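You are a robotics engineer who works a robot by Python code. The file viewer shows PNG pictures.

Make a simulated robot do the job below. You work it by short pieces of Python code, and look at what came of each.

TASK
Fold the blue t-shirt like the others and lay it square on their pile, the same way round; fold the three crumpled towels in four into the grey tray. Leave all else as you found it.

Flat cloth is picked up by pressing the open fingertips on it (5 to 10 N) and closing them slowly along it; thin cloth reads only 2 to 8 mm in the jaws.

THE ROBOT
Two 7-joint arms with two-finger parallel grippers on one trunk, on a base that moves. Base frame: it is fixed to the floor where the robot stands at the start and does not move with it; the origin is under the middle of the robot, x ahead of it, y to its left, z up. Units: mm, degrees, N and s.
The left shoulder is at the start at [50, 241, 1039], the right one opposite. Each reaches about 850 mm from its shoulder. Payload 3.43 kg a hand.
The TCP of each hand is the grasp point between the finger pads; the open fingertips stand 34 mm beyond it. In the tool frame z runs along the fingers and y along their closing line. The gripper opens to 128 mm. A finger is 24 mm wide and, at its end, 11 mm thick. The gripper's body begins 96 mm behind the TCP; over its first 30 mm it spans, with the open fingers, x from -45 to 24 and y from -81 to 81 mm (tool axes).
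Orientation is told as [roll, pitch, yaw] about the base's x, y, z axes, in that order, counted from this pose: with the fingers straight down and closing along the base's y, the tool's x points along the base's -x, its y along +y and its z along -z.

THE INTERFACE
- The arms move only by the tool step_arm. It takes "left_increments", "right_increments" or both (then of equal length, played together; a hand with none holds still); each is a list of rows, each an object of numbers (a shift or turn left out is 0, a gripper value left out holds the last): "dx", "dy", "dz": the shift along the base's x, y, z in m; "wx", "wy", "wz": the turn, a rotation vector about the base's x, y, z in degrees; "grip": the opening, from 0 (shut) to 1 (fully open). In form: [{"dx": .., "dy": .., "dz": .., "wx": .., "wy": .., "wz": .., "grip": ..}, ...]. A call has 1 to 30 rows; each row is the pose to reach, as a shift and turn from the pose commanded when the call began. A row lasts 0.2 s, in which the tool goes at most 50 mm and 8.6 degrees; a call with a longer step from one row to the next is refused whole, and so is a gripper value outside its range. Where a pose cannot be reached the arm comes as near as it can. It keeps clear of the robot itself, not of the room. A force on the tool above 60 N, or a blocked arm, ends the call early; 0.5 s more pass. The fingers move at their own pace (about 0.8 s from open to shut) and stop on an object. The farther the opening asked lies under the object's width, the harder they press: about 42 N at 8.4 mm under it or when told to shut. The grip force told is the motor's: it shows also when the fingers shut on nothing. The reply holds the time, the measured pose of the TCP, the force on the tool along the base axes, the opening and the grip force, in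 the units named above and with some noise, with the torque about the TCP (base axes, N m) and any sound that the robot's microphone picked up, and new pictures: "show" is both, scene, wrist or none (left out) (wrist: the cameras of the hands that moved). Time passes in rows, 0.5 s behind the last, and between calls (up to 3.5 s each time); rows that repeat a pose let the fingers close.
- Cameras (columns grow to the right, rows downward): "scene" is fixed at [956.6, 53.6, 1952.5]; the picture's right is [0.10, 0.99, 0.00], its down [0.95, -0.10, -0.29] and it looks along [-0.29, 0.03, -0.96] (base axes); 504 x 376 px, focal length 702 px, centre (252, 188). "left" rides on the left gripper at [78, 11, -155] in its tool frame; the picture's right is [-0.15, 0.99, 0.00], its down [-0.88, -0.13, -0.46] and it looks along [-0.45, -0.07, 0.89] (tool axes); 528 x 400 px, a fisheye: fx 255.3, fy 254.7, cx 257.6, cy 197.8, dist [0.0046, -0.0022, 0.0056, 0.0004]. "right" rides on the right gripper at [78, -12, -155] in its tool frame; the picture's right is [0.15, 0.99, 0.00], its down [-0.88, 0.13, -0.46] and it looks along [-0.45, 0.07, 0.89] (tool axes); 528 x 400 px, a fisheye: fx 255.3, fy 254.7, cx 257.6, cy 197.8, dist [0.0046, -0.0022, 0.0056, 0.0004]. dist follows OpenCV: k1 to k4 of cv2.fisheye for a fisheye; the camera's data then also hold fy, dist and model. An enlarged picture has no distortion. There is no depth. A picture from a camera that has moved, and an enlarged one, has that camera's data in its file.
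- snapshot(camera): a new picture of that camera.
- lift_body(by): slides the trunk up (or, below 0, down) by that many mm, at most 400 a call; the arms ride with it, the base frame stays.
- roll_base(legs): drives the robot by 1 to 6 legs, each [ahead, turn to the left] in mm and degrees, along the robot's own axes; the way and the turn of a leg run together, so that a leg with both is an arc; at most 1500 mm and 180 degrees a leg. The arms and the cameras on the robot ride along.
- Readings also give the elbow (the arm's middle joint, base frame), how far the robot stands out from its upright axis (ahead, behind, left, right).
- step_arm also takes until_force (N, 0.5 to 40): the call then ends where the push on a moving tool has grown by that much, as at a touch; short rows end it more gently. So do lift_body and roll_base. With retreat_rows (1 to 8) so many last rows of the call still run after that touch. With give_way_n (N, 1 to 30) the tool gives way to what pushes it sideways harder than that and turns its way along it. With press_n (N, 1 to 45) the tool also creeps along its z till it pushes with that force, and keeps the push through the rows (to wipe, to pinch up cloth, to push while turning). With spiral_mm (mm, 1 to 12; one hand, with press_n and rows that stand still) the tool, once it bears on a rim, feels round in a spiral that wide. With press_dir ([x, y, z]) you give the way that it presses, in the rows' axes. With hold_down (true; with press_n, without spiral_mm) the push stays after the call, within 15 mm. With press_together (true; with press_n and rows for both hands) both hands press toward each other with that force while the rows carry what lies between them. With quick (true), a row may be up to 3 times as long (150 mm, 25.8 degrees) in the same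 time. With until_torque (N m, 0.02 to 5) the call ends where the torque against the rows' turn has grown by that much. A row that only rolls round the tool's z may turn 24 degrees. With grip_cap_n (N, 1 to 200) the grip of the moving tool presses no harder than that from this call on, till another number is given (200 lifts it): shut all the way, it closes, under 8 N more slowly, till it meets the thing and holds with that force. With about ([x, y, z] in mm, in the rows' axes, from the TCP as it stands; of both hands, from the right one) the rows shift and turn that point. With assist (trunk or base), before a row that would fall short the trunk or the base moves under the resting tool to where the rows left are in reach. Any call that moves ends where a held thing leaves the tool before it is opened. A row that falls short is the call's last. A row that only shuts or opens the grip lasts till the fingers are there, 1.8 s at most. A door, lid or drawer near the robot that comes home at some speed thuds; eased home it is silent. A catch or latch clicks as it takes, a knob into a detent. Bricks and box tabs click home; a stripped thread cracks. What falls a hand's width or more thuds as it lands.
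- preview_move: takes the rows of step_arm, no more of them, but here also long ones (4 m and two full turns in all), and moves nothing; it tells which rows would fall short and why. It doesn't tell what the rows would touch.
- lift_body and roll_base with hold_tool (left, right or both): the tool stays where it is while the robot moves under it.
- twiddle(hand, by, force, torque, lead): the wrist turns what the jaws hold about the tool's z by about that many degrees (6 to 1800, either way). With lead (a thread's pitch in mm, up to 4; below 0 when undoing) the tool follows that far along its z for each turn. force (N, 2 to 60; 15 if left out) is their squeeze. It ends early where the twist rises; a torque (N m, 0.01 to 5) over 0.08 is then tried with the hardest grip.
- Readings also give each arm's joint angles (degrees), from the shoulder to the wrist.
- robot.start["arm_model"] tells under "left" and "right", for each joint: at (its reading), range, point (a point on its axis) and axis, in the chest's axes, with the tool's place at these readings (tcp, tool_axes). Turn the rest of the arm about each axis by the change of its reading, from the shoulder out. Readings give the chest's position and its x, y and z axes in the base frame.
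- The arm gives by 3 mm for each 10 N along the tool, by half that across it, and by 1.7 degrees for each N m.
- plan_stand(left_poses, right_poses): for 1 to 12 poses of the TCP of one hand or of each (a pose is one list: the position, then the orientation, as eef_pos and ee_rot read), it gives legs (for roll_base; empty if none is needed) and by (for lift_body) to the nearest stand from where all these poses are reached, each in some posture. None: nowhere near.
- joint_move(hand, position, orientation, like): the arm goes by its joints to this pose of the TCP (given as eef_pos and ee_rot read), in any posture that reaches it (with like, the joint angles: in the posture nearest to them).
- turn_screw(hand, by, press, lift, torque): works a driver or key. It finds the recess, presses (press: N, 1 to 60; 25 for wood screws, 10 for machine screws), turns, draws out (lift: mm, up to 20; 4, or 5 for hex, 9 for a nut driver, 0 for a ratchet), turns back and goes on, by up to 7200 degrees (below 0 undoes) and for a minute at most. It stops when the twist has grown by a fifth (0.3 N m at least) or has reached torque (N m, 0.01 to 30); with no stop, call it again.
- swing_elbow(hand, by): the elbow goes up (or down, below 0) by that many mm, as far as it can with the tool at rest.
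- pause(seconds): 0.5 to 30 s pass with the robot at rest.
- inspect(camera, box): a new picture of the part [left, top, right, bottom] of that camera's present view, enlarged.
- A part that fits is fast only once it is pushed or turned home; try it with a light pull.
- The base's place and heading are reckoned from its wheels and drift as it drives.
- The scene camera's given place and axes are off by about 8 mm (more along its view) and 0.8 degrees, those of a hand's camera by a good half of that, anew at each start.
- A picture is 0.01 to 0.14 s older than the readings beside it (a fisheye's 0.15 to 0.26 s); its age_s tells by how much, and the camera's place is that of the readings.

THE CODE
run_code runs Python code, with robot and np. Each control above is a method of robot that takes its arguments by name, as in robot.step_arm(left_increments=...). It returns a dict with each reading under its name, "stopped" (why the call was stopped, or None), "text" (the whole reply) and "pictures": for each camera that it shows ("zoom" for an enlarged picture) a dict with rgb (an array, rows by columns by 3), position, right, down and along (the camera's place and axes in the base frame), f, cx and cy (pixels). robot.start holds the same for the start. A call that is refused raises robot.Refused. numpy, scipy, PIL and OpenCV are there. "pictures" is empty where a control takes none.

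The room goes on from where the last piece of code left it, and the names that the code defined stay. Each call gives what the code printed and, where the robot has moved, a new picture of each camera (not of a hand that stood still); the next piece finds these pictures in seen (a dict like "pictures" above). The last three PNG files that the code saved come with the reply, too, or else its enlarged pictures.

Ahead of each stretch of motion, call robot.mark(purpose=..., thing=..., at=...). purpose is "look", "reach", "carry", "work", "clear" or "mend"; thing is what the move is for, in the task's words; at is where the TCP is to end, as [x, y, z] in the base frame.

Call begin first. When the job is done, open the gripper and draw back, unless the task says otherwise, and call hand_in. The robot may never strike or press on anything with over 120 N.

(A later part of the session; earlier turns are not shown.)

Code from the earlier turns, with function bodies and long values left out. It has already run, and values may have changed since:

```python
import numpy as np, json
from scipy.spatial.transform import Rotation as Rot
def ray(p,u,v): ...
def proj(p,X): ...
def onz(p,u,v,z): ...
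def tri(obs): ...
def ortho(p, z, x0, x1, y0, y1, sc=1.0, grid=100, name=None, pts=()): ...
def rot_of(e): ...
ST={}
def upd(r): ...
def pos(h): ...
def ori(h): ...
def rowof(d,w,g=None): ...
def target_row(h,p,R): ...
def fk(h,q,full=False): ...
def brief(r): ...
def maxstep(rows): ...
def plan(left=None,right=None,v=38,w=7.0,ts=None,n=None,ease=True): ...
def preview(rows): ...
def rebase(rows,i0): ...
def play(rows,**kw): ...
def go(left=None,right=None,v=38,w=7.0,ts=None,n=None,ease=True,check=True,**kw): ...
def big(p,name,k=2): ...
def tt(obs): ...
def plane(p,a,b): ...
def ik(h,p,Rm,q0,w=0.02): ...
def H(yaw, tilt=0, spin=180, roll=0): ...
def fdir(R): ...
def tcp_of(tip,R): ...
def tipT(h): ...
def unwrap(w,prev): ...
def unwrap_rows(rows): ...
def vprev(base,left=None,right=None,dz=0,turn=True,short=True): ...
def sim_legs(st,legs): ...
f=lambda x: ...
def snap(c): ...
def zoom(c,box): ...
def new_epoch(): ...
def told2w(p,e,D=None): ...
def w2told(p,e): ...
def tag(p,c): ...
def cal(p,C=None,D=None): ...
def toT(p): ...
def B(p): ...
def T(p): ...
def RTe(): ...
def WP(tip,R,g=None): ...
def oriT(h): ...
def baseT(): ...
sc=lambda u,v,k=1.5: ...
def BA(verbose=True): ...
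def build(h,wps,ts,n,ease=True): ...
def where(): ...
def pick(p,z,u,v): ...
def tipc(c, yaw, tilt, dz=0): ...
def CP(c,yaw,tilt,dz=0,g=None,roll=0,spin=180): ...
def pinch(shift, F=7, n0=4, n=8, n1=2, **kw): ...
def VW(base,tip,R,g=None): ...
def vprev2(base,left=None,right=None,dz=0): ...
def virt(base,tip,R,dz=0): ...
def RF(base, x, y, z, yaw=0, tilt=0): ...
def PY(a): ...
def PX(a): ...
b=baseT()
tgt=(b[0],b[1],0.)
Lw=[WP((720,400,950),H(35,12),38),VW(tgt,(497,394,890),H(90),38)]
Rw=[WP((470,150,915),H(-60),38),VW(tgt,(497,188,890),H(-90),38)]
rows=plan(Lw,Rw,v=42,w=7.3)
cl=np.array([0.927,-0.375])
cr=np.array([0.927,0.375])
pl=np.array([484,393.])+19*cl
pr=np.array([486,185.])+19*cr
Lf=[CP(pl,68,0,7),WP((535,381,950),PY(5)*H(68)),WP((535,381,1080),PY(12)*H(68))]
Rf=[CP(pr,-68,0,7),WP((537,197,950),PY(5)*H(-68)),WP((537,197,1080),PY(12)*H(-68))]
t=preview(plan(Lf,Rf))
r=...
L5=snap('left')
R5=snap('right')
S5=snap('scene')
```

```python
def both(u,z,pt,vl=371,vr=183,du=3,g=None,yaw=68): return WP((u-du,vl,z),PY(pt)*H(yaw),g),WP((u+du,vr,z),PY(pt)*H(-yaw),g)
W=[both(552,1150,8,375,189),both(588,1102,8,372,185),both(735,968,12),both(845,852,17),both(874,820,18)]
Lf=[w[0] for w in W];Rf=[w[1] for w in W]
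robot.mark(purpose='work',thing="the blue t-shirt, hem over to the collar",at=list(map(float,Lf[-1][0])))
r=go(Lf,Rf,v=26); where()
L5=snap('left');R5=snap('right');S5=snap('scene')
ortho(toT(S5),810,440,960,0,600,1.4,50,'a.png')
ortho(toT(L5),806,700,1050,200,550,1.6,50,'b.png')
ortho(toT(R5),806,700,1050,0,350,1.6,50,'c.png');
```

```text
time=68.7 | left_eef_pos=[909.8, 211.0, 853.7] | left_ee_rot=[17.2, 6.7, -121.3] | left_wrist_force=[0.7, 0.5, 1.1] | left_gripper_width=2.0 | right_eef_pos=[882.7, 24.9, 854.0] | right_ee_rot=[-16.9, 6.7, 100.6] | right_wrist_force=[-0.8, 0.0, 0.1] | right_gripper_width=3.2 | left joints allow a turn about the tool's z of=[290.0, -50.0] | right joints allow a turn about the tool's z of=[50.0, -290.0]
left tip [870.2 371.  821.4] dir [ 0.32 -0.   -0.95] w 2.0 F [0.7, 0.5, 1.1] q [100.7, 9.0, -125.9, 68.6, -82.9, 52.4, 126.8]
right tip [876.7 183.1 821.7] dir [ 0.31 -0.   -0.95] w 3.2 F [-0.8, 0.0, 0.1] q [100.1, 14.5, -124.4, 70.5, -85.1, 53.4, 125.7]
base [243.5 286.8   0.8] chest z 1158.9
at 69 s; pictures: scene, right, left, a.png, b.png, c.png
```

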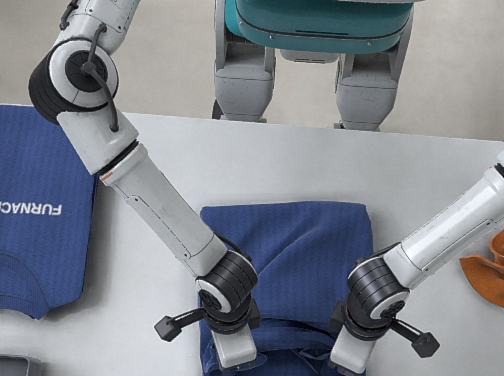

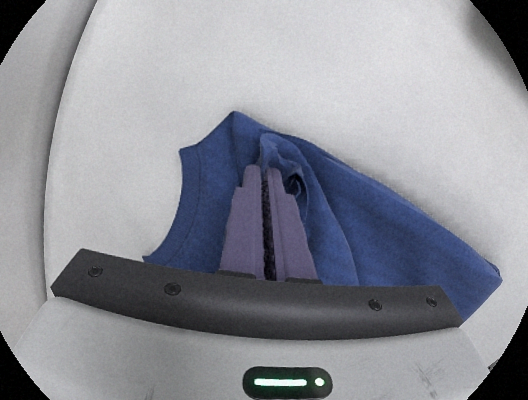

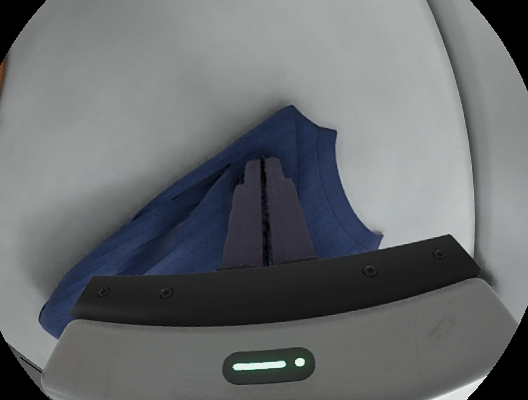

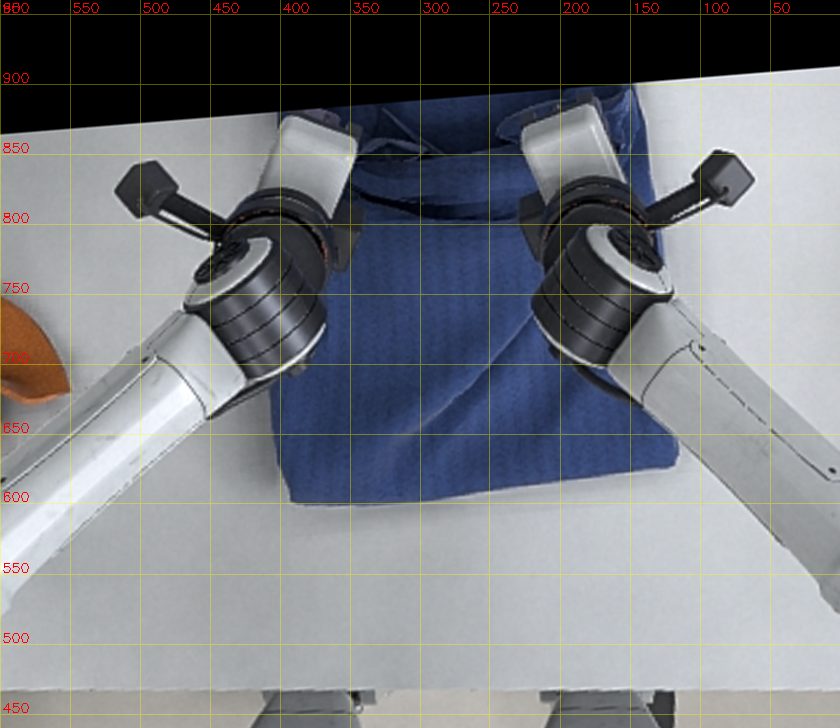

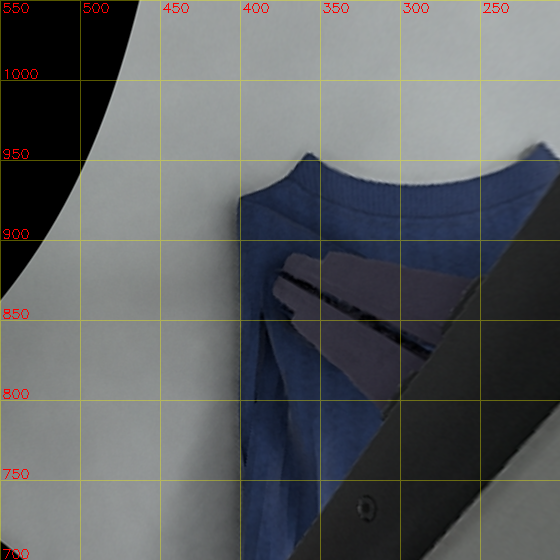

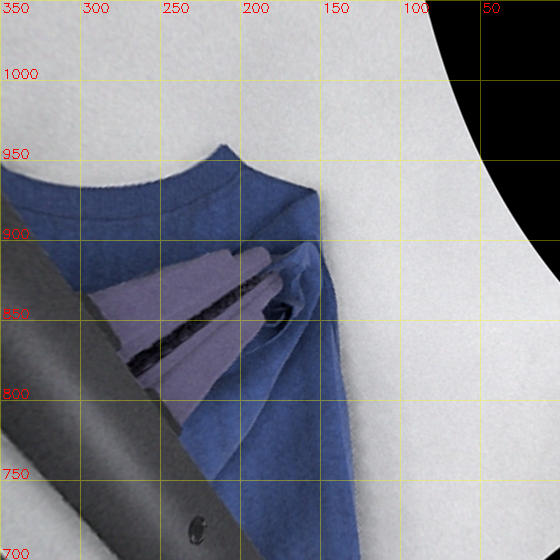

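```python
Y7=zoom('scene',[185,190,385,376]);Y8=zoom('right',[220,90,510,330]);Y9=zoom('left',[30,90,330,345])
big(Y7,'a.png',1.8);big(Y8,'b.png',1.6);big(Y9,'c.png',1.6)
```

```text
at 69 s; pictures: a.png, b.png, c.png
```

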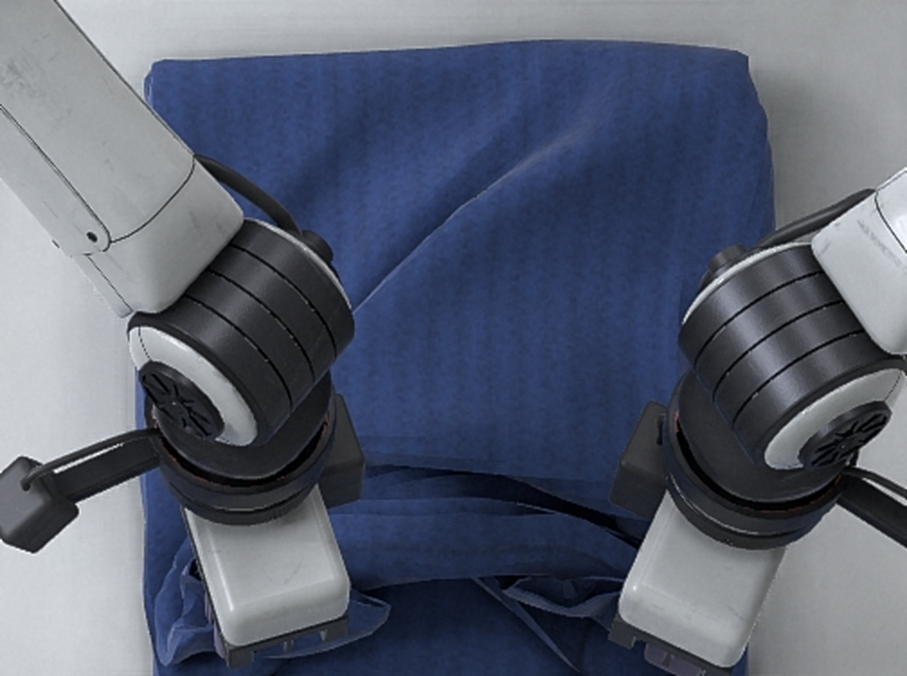

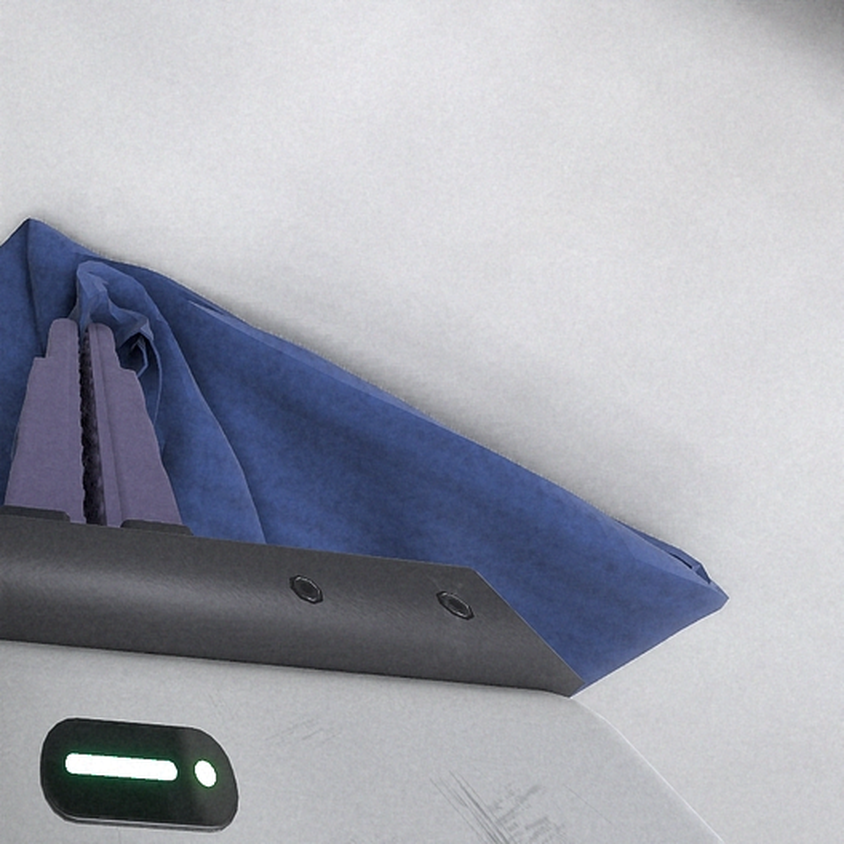

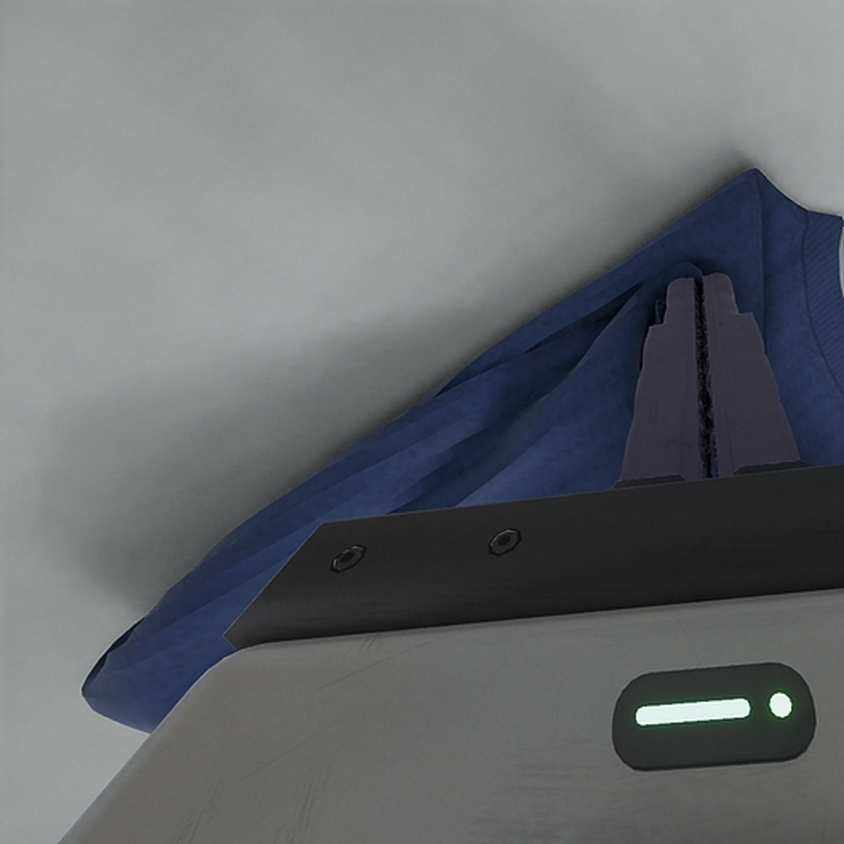

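```python
print('R corner',tt([(Y8,*sc(728,598,1.6)),(Y7,*sc(153,62,1.8))]))
print('L corner',tt([(Y9,*sc(82,692,1.6)),(Y7,*sc(748,55,1.8))]))
Ya2=zoom('right',[440,225,510,300]);Yb2=zoom('left',[30,280,100,345]);Yc2=zoom('scene',[185,190,265,250])
```

```text
R corner (array([631., 121., 822.]), [1.8, 1.8])
L corner (array([610., 388., 836.]), [1.6, 1.6])
at 69 s; pictures: 205_zoom.png, 206_zoom.png, 207_zoom.png
```

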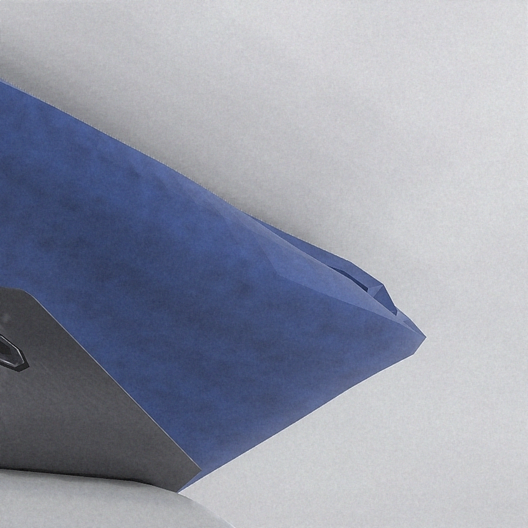

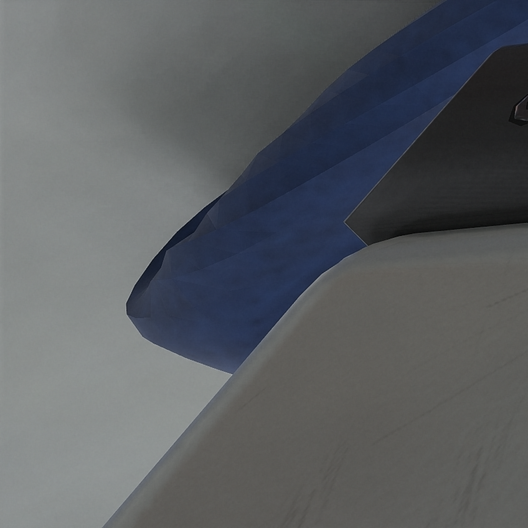

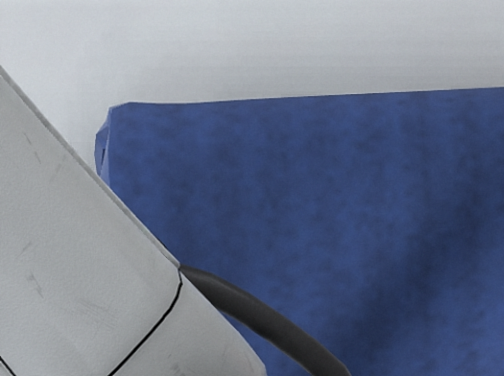

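```python
W=[both(740,975,12),both(600,1120,10,372,184,1),both(532,1222,14,372,184,0),both(512,1130,6,372,184,0),both(505,1045,0,372,184,0)]
Lf=[w[0] for w in W];Rf=[w[1] for w in W]
robot.mark(purpose='mend',thing="the blue t-shirt's half fold",at=list(map(float,Lf[-1][0])))
r=go(Lf,Rf,v=30); where()
L5=snap('left');R5=snap('right');S5=snap('scene')
ortho(toT(S5),804,440,960,0,600,1.4,50,'a.png')
ortho(toT(L5),804,500,1100,0,600,1.2,50,'b.png')
ortho(toT(R5),804,500,1100,0,600,1.2,50,'c.png');
```

```text
time=75.1 | left_eef_pos=[561.0, 275.2, 1078.4] | left_ee_rot=[0.1, -0.2, -122.2] | left_wrist_force=[0.5, -0.2, -2.7] | left_gripper_width=2.0 | right_eef_pos=[527.7, 90.1, 1078.2] | right_ee_rot=[-0.1, -0.2, 101.6] | right_wrist_force=[0.1, 2.0, -0.6] | right_gripper_width=3.2 | left joints allow a turn about the tool's z of=[350.0, -40.0] | right joints allow a turn about the tool's z of=[40.0, -350.0]
left tip [ 504.8  371.7 1044.4] dir [ 0. -0. -1.] w 2.0 F [0.5, -0.2, -2.7] q [141.6, 28.9, -104.9, 126.9, -46.1, 75.5, 153.4]
right tip [ 505.2  183.9 1044.2] dir [ 0.  0. -1.] w 3.2 F [0.1, 2.0, -0.6] q [141.9, 34.6, -105.4, 130.1, -46.9, 77.5, 153.5]
base [243.5 286.8   0.8] chest z 1158.3
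at 75 s; pictures: scene, right, left, a.png, b.png, c.png
```

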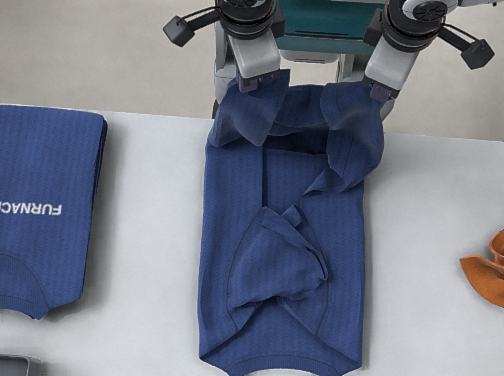

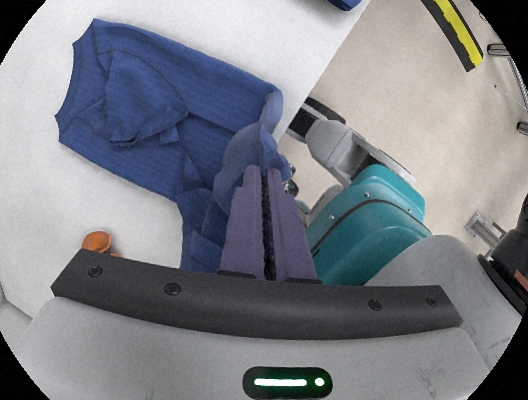

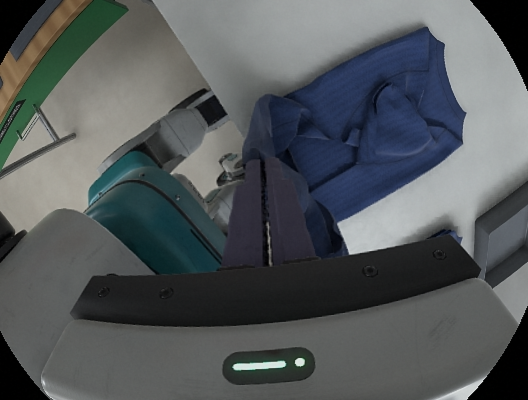

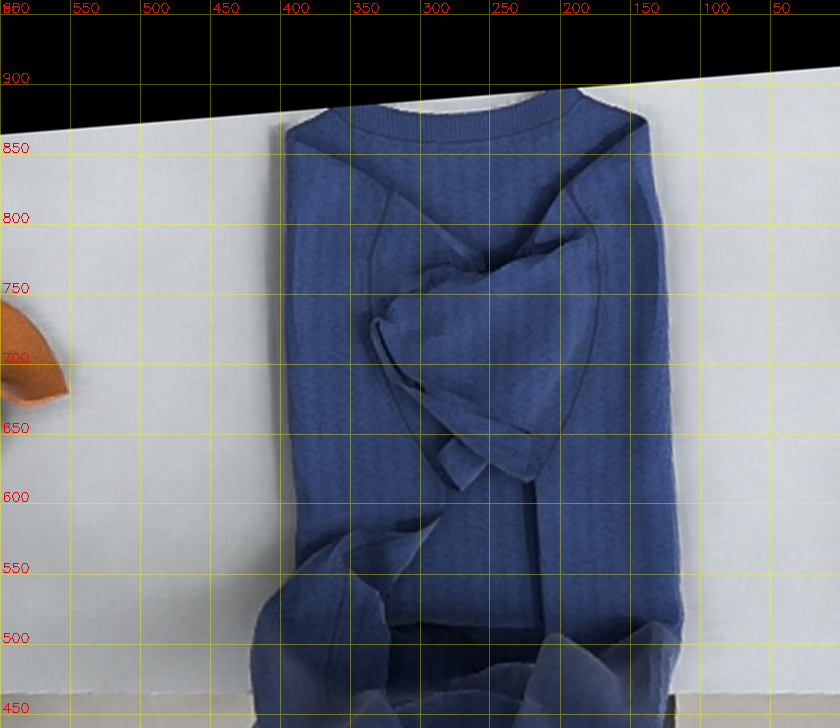

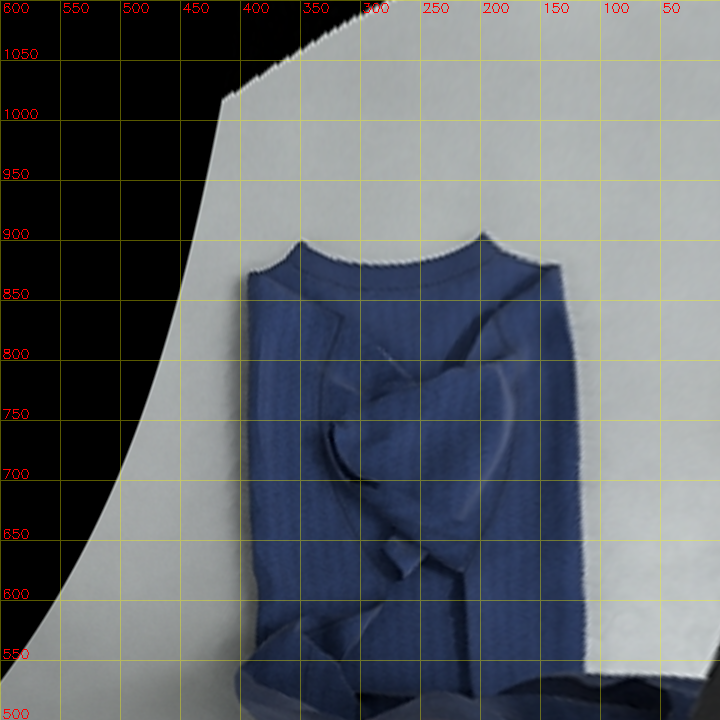

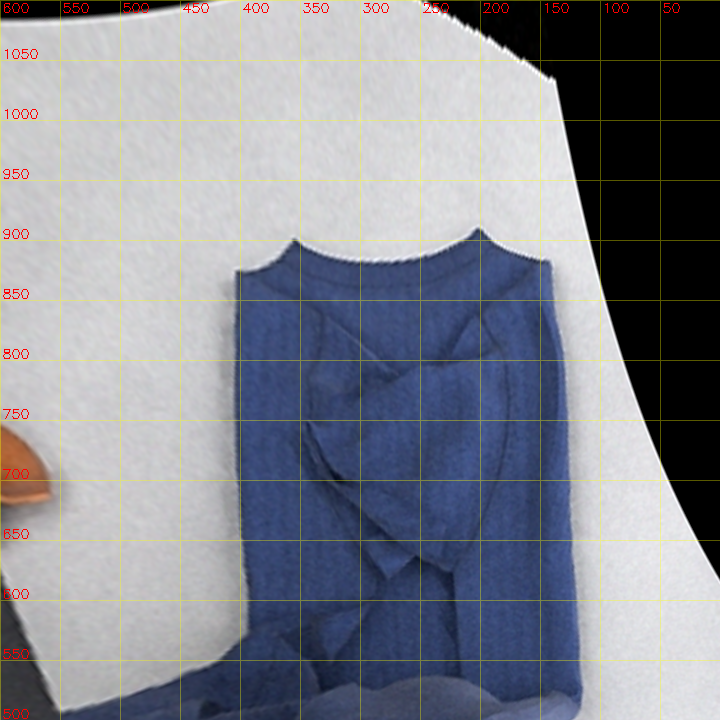

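```python
W=[both(620,1035,4,366,178,2),both(735,952,8,360,172,3),both(805,868,10,357,169),both(836,822,10,356,168,4)]
Lf=[w[0] for w in W];Rf=[w[1] for w in W]
robot.mark(purpose='work',thing="the blue t-shirt, hem over to the collar",at=list(map(float,Lf[-1][0])))
r=go(Lf,Rf,v=26); where()
L5=snap('left');R5=snap('right');S5=snap('scene')
ortho(toT(S5),815,440,960,0,600,1.4,50,'a.png')
ortho(toT(L5),806,500,1000,200,550,1.6,50,'b.png')
ortho(toT(R5),806,500,1000,0,350,1.6,50,'c.png');
```

```text
time=79.7 | left_eef_pos=[874.7, 202.1, 855.6] | left_ee_rot=[8.9, 3.8, -122.2] | left_wrist_force=[0.7, 0.8, 1.3] | left_gripper_width=2.0 | right_eef_pos=[848.6, 16.6, 855.8] | right_ee_rot=[-9.1, 4.1, 101.3] | right_wrist_force=[1.1, -0.9, 0.1] | right_gripper_width=3.2 | left joints allow a turn about the tool's z of=[290.0, -50.0] | right joints allow a turn about the tool's z of=[60.0, -290.0]
left tip [832.3 356.1 822.1] dir [ 0.17  0.   -0.99] w 2.0 F [0.7, 0.8, 1.3] q [100.4, 7.3, -123.5, 66.6, -74.6, 60.0, 122.0]
right tip [839.9 168.6 822.3] dir [ 0.17 -0.01 -0.98] w 3.2 F [1.1, -0.9, 0.1] q [101.2, 16.8, -123.8, 72.0, -77.5, 59.2, 120.3]
base [243.5 286.8   0.8] chest z 1158.8
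at 80 s; pictures: scene, right, left, a.png, b.png, c.png
```

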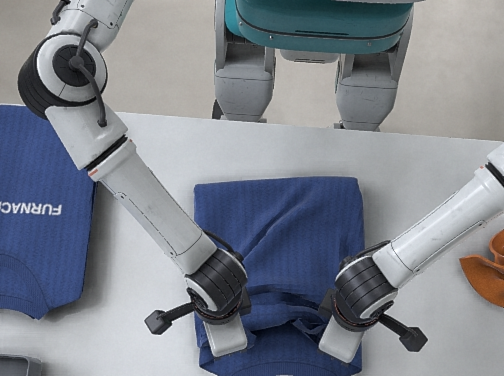

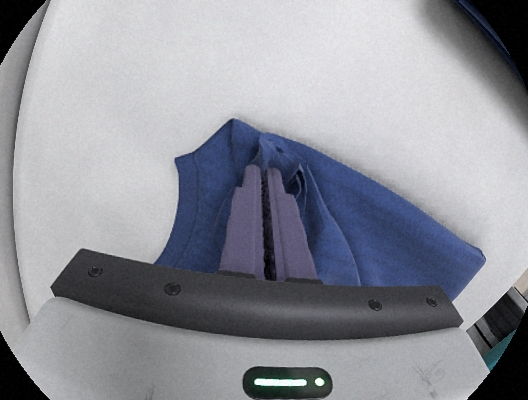

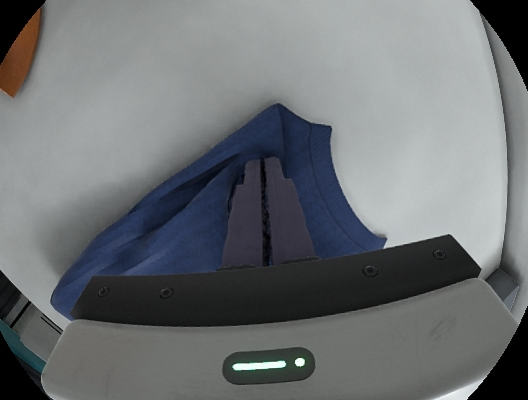

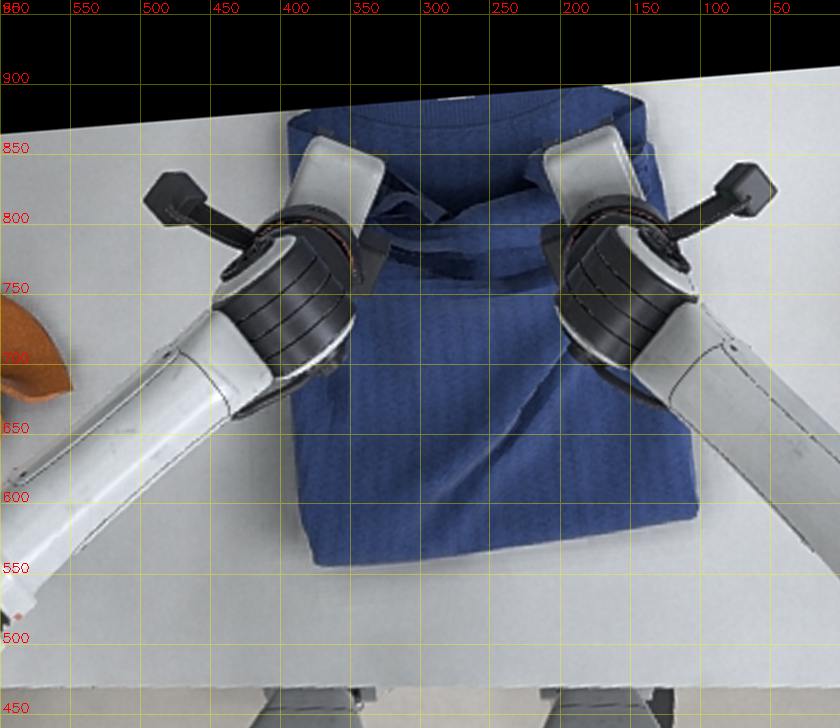

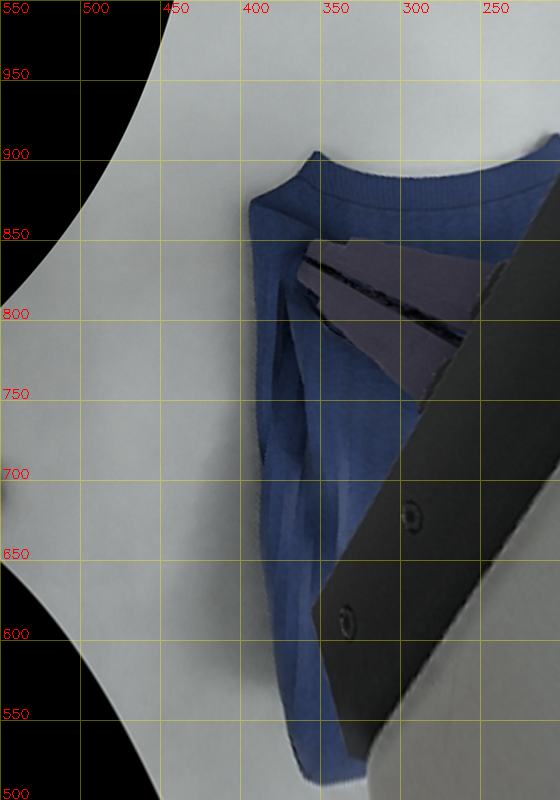

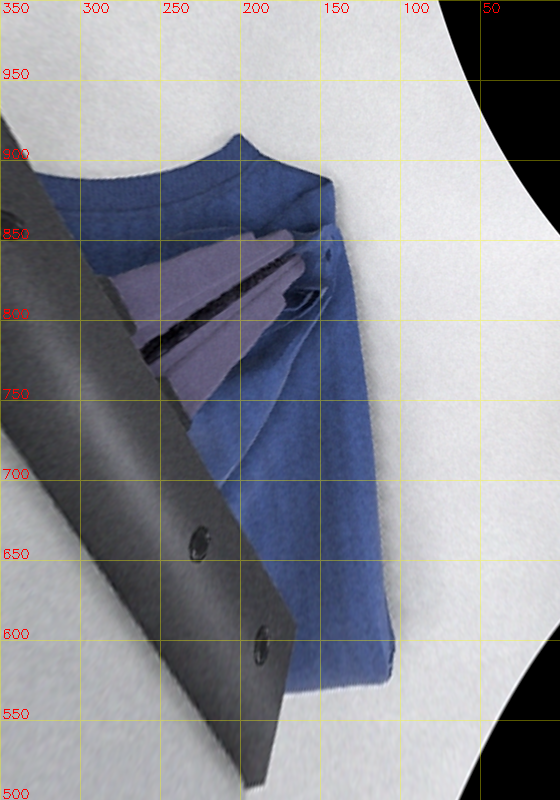

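```python
Y7=zoom('scene',[185,170,385,376]);Y8=zoom('right',[205,110,365,270]);Y9=zoom('left',[150,100,320,270])
big(Y7,'a.png',1.8);big(Y8,'b.png',1.5);big(Y9,'c.png',1.5)
```

```text
at 80 s; pictures: a.png, b.png, c.png
```

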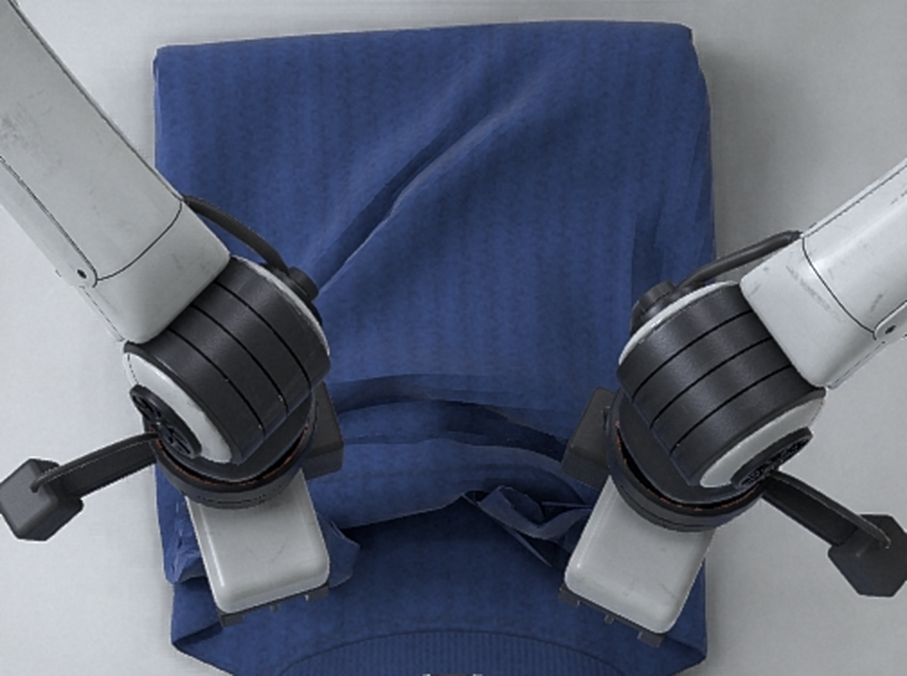

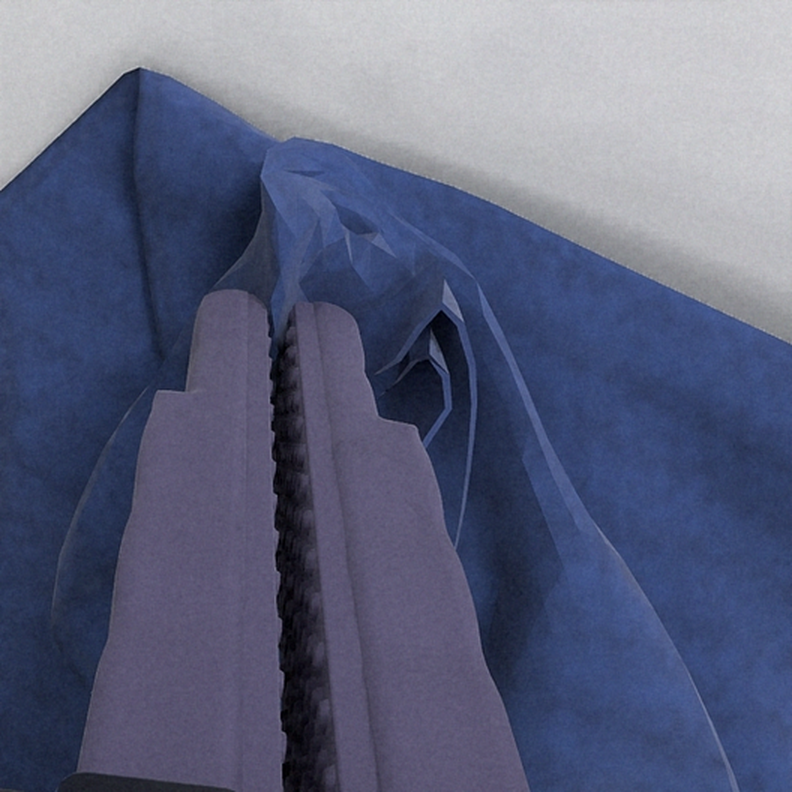

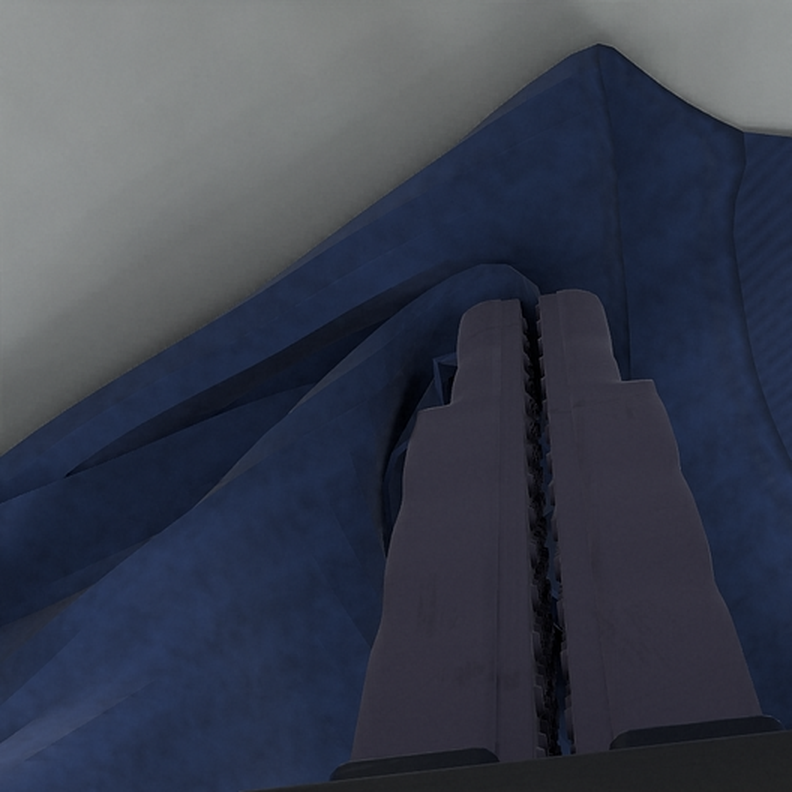

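```python
W=[both(838,822,10,356,168,4,36),both(840,850,10,358,166,4,40),both(740,980,5,400,120,0,44,55)]
Lf=[w[0] for w in W];Rf=[w[1] for w in W]
robot.mark(purpose='clear',thing="the blue t-shirt",at=list(map(float,Lf[-1][0])))
r=go(Lf,Rf,ts=np.array([0.33,0.55,1]),n=13); where()
L5=snap('left');R5=snap('right');S5=snap('scene')
ortho(toT(S5),815,440,960,0,600,1.4,50,'a.png')
ortho(toT(L5),810,500,1000,50,550,1.6,50,'b.png')
ortho(toT(R5),810,500,1000,0,500,1.6,50,'c.png');
```

```text
time=82.8 | left_eef_pos=[794.4, 261.1, 1014.4] | left_ee_rot=[4.1, 3.1, -135.1] | left_wrist_force=[0.5, -1.3, -2.4] | left_gripper_width=42.8 | right_eef_pos=[743.9, -14.8, 1013.9] | right_ee_rot=[-4.4, 2.7, 114.7] | right_wrist_force=[2.8, -1.7, -1.9] | right_gripper_width=43.2 | left joints allow a turn about the tool's z of=[290.0, -70.0] | right joints allow a turn about the tool's z of=[70.0, -280.0]
left tip [740.  399.8 980.5] dir [ 0.09  0.   -1.  ] w 42.8 F [0.5, -1.3, -2.4] q [121.7, 23.1, -117.0, 91.4, -65.3, 75.0, 113.5]
right tip [739.7 119.4 980. ] dir [ 0.09  0.01 -1.  ] w 43.2 F [2.8, -1.7, -1.9] q [122.8, 34.6, -118.3, 96.8, -68.3, 76.4, 109.7]
base [243.6 286.8   0.8] chest z 1158.6
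at 83 s; pictures: scene, right, left, a.png, b.png, c.png
```

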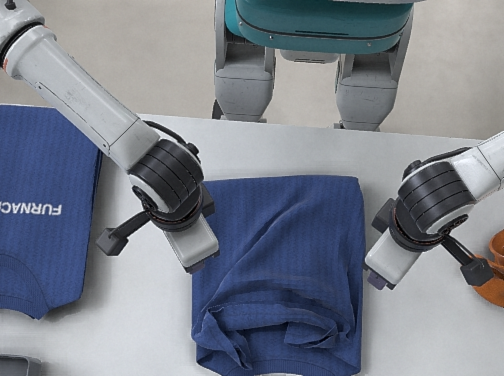

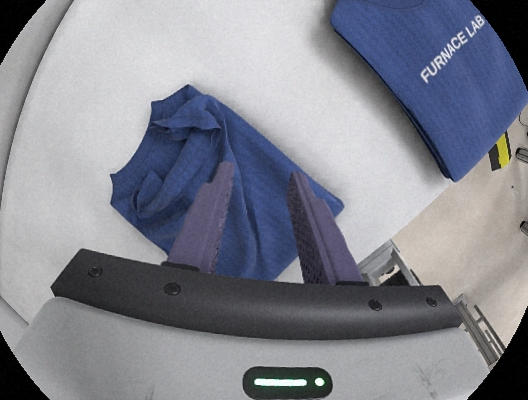

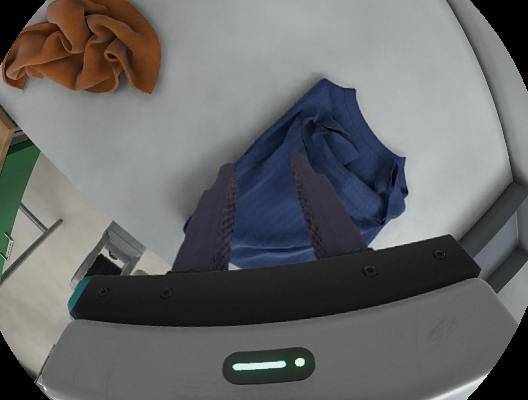

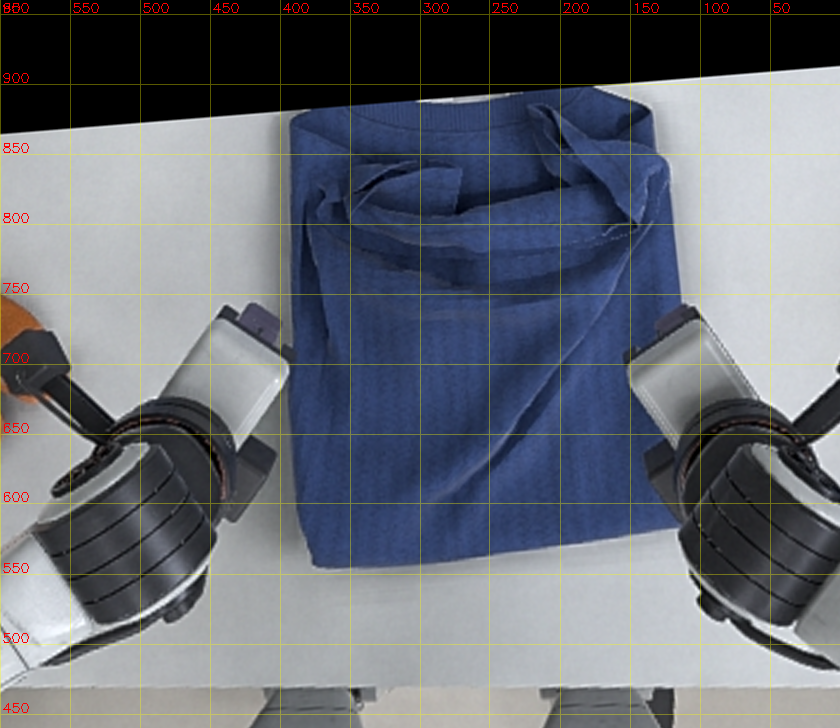

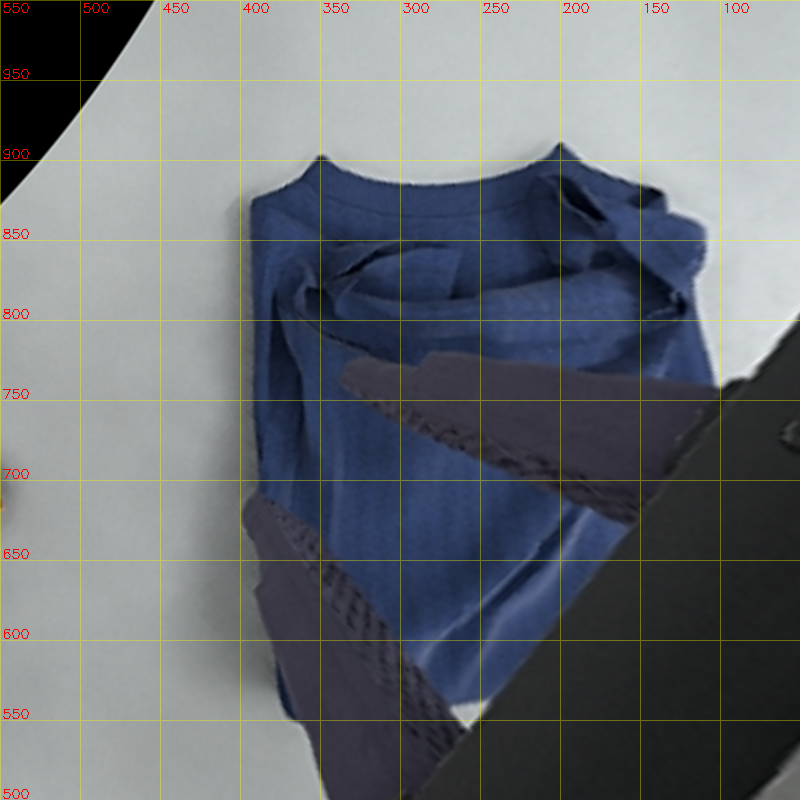

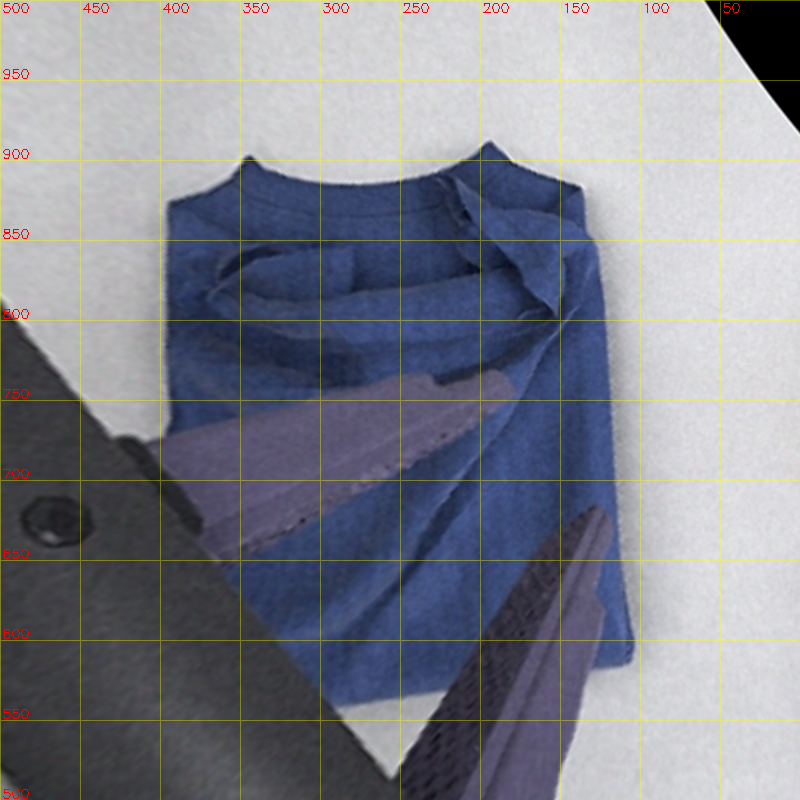

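```python
A_g=np.array([557.5,351.]);B_g=np.array([584,131.]); nn=np.array([0.993,0.118]); HALF=111
def line_pose(C,psi,z,tilt,half=HALF):
    # psi: direction of (left hand - right hand) from +v, CCW; tilt>0 leans the fingers toward the line's forward normal
    a=np.radians(psi); d=np.array([-np.sin(a),np.cos(a)])
    R=Rot.from_euler('z',psi,degrees=True)*PY(tilt)*H(-90)
    return (np.r_[np.array(C)+half*d,z],R),(np.r_[np.array(C)-half*d,z],R)
def turn_path(b):
    Rb=Rot.from_euler('z',b[2],degrees=True); f=lambda x,y:(Rb.apply([x,y,0])+[b[0],b[1],0])[:2]
    C0=(A_g+B_g)/2+20*nn
    return [line_pose(C0,186.8,900,-8),line_pose(C0,186.8,808,-8),line_pose(f(450,-65),b[2]+122,920,-5),line_pose(f(480,-25),b[2]+88,1060,5),line_pose(f(530,0),b[2]+45,1180,25),line_pose(f(600,-20),b[2]+10,1230,45),line_pose(f(640,-50),b[2],1235,55)]
for b in [(250,-28,50),(250,-50,50),(245,-40,45),(250,-10,50),(250,-30,55)]:
    Pth=turn_path(b)
    L=[RF(b,420,60,1040,45),RF(b,380,-60,980,45)]+[p[0] for p in Pth]
    R=[RF(b,520,-170,1020,-10),RF(b,590,-40,1000,30)]+[p[1] for p in Pth]
    print(b,vprev2(b,L,R,0))
b2=(75,-110,0)
Pl=[line_pose((715,-160),0,1235,55),line_pose((860,-195),0,1175,70),line_pose((690,-195),0,1015,70),line_pose((512,-195),0,852,70)]
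L=[RF(b2,480,120,1100,-20)]+[p[0] for p in Pl];R=[RF(b2,480,-120,1100,-70)]+[p[1] for p in Pl]
print(vprev2(b2,L,R,0))
```

```text
(250, -28, 50) every row is in reach
(250, -50, 50) every row is in reach
(245, -40, 45) right hand would fall short: row 3 (row 3: the arm would meet the other arm; short by 19.0 mm and 3.0 degrees; another posture of the arm reaches the last pose)
(250, -10, 50) every row is in reach
(250, -30, 55) every row is in reach
right hand would fall short: row 4, 5 (row 4: joint 5, 7 at its end; short by 25.0 mm and 1.0 degrees; another posture of the arm reaches the last pose)
at 83 s; pictures: scene
```

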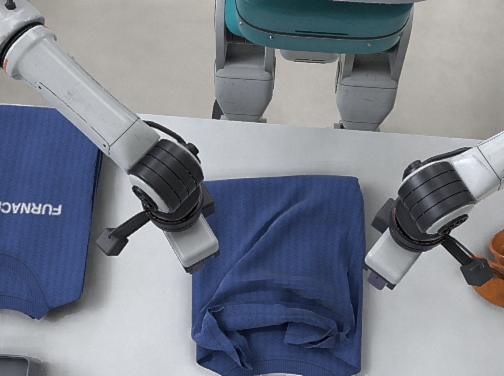

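```python
for b2 in [(75,-110,0),(60,-110,-10),(100,-100,5),(70,-80,-15)]:
  for t1,t2 in ((60,60),(60,50),(65,40),(70,65)):
    Pl=[line_pose((715,-160),0,1235,55),line_pose((860,-195),0,1175,t1),line_pose((690,-195),0,1015,(t1+t2)/2),line_pose((512,-195),0,852,t2)]
    L=[RF(b2,480,120,1100,-20)]+[p[0] for p in Pl];R=[RF(b2,480,-120,1100,-70)]+[p[1] for p in Pl]
    print(b2,t1,t2,vprev2(b2,L,R,0)[:230])
```

```text
(75, -110, 0) 60 60 right hand would fall short: row 5 (row 5: joint 5, 7 at its end; short by 152.0 mm and 0.0 degrees; another posture of the arm reaches the last pose)
(75, -110, 0) 60 50 right hand would fall short: row 5 (row 5: joint 5, 7 at its end; short by 61.0 mm and 1.0 degrees; another posture of the arm reaches the last pose)
(75, -110, 0) 65 40 every row is in reach
(75, -110, 0) 70 65 right hand would fall short: row 5 (row 5: joint 5, 7 at its end; short by 230.0 mm and 2.0 degrees; another posture of the arm reaches the last pose)
(60, -110, -10) 60 60 right hand would fall short: row 5 (row 5: joint 5, 7 at its end; short by 129.0 mm and 0.0 degrees; another posture of the arm reaches the last pose)
(60, -110, -10) 60 50 right hand would fall short: row 5 (row 5: joint 5, 7 at its end; short by 26.0 mm and 0.0 degrees; another posture of the arm reaches the last pose)
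(60, -110, -10) 65 40 every row is in reach
(60, -110, -10) 70 65 right hand would fall short: row 5 (row 5: joint 5, 7 at its end; short by 214.0 mm and 2.0 degrees; another posture of the arm reaches the last pose)
(100, -100, 5) 60 60 right hand would fall short: row 5 (row 5: joint 5, 7 at its end; short by 165.0 mm and 0.0 degrees; the last pose is in reach with the trunk moved by 50.0 mm)
(100, -100, 5) 60 50 right hand would fall short: row 5 (row 5: joint 4, 7 at its end; short by 117.0 mm and 2.0 degrees; the last pose is in reach with the trunk moved by 50.0 mm)
(100, -100, 5) 65 40 right hand would fall short: row 5 (row 5: joint 4, 7 at its end; short by 83.0 mm and 5.0 degrees; the last pose is in reach with the trunk moved by 50.0 mm)
(100, -100, 5) 70 65 left hand would fall short: row 5 (row 5: the arm would meet the robot's body; short by 5.0 mm and 0.0 degrees; no clear posture reaches the last pose from here; it does with the base -100.0 mm ahead and 0.0 to the left; it does w
(70, -80, -15) 60 60 right hand would fall short: row 5 (row 5: joint 5, 7 at its end; short by 120.0 mm and 0.0 degrees; another posture of the arm reaches the last pose)
(70, -80, -15) 60 50 right hand would fall short: row 5 (row 5: joint 5, 7 at its end; short by 14.0 mm and 0.0 degrees; another posture of the arm reaches the last pose)
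(70, -80, -15) 65 40 every row is in reach
(70, -80, -15) 70 65 right hand would fall short: row 5 (row 5: joint 5, 7 at its end; short by 204.0 mm and 2.0 degrees; another posture of the arm reaches the last pose)
at 83 s; pictures: scene
```

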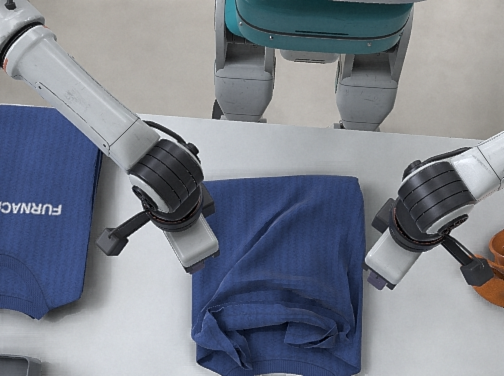

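```python
b=baseT(); tgt=(250,-28,50.)
C0=(A_g+B_g)/2+10*nn
lp,rp=line_pose(C0,186.8,915,-8)
Lw=[WP((700,330,975),H(50,0),46),VW(tgt,*lp,46)]
Rw=[WP((810,170,975),H(-5,0),46),VW(tgt,*rp,46)]
rows=plan(Lw,Rw,v=42,w=7.3); t=preview(rows); print(len(rows['left']),t)
assert 'every row' in t
robot.mark(purpose='reach',thing="the blue t-shirt's fold",at=list(map(float,WP(*lp)[0])))
r=play(rows); where()
b=baseT(); du,dv=tgt[0]-b[0],tgt[1]-b[1]; hd=np.degrees(np.arctan2(-dv,-du))
legs=[[0,float(hd-b[2])],[-float(np.hypot(du,dv)),0],[0,float(tgt[2]-hd)]]; print(legs)
r=upd(robot.roll_base(legs=legs)); brief(r); new_epoch(); where()
L5=snap('left');R5=snap('right');S5=snap('scene')
ortho(toT(L5),812,450,850,0,450,2,20,'a.png')
ortho(toT(R5),812,450,850,100,550,2,20,'b.png')
ortho(toT(S5),812,450,850,50,500,2,20,'c.png');
```

```text
15 every row is in reach
time=86.2 | left_eef_pos=[598.7, 26.9, 948.3] | left_ee_rot=[7.8, 0.0, -142.6] | left_wrist_force=[1.8, 0.0, 1.3] | left_gripper_width=46.0 | right_eef_pos=[774.9, 161.5, 948.0] | right_ee_rot=[8.3, 0.0, -142.5] | right_wrist_force=[0.7, 1.1, -0.5] | right_gripper_width=46.0 | left joints allow a turn about the tool's z of=[310.0, 0.0] | right joints allow a turn about the tool's z of=[150.0, -190.0]
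left tip [589.8 131.1 914.6] dir [ 0.1  -0.09 -0.99] w 46.0 F [1.8, 0.0, 1.3] q [119.1, -15.2, -110.2, 88.9, -65.2, 60.7, 142.0]
right tip [739.3 294.9 914.4] dir [ 0.11 -0.1  -0.99] w 46.0 F [0.7, 1.1, -0.5] q [107.1, 3.6, -109.1, 78.7, -77.0, 79.9, 24.3]
base [243.6 286.8   0.8] chest z 1159.3
[[0, 90.35360524650895], [-314.8595606309256, 0], [0, -41.159657449889394]]
time=95.0 | left_eef_pos=[602.4, 30.1, 948.1] | left_ee_rot=[7.8, -0.1, -93.6] | left_wrist_force=[-1.3, 1.4, 1.2] | left_gripper_width=46.0 | right_eef_pos=[615.3, 251.7, 948.7] | right_ee_rot=[8.1, 0.0, -93.1] | right_wrist_force=[1.2, 2.0, -2.3] | right_gripper_width=46.0
left tip [594.  138.5 914.4] dir [ 0.13  0.01 -0.99] w 46.0 F [-1.3, 1.4, 1.2] q [112.1, -12.8, -104.3, 89.3, -73.8, 67.5, 144.4]
right tip [567.2 359.  915. ] dir [ 0.14  0.02 -0.99] w 46.0 F [1.2, 2.0, -2.3] q [107.1, 3.6, -108.9, 78.5, -76.8, 80.0, 24.2]
base [250.4 -24.5  50.4] chest z 1158.6
at 95 s; pictures: scene, right, left, a.png, b.png, c.png
```

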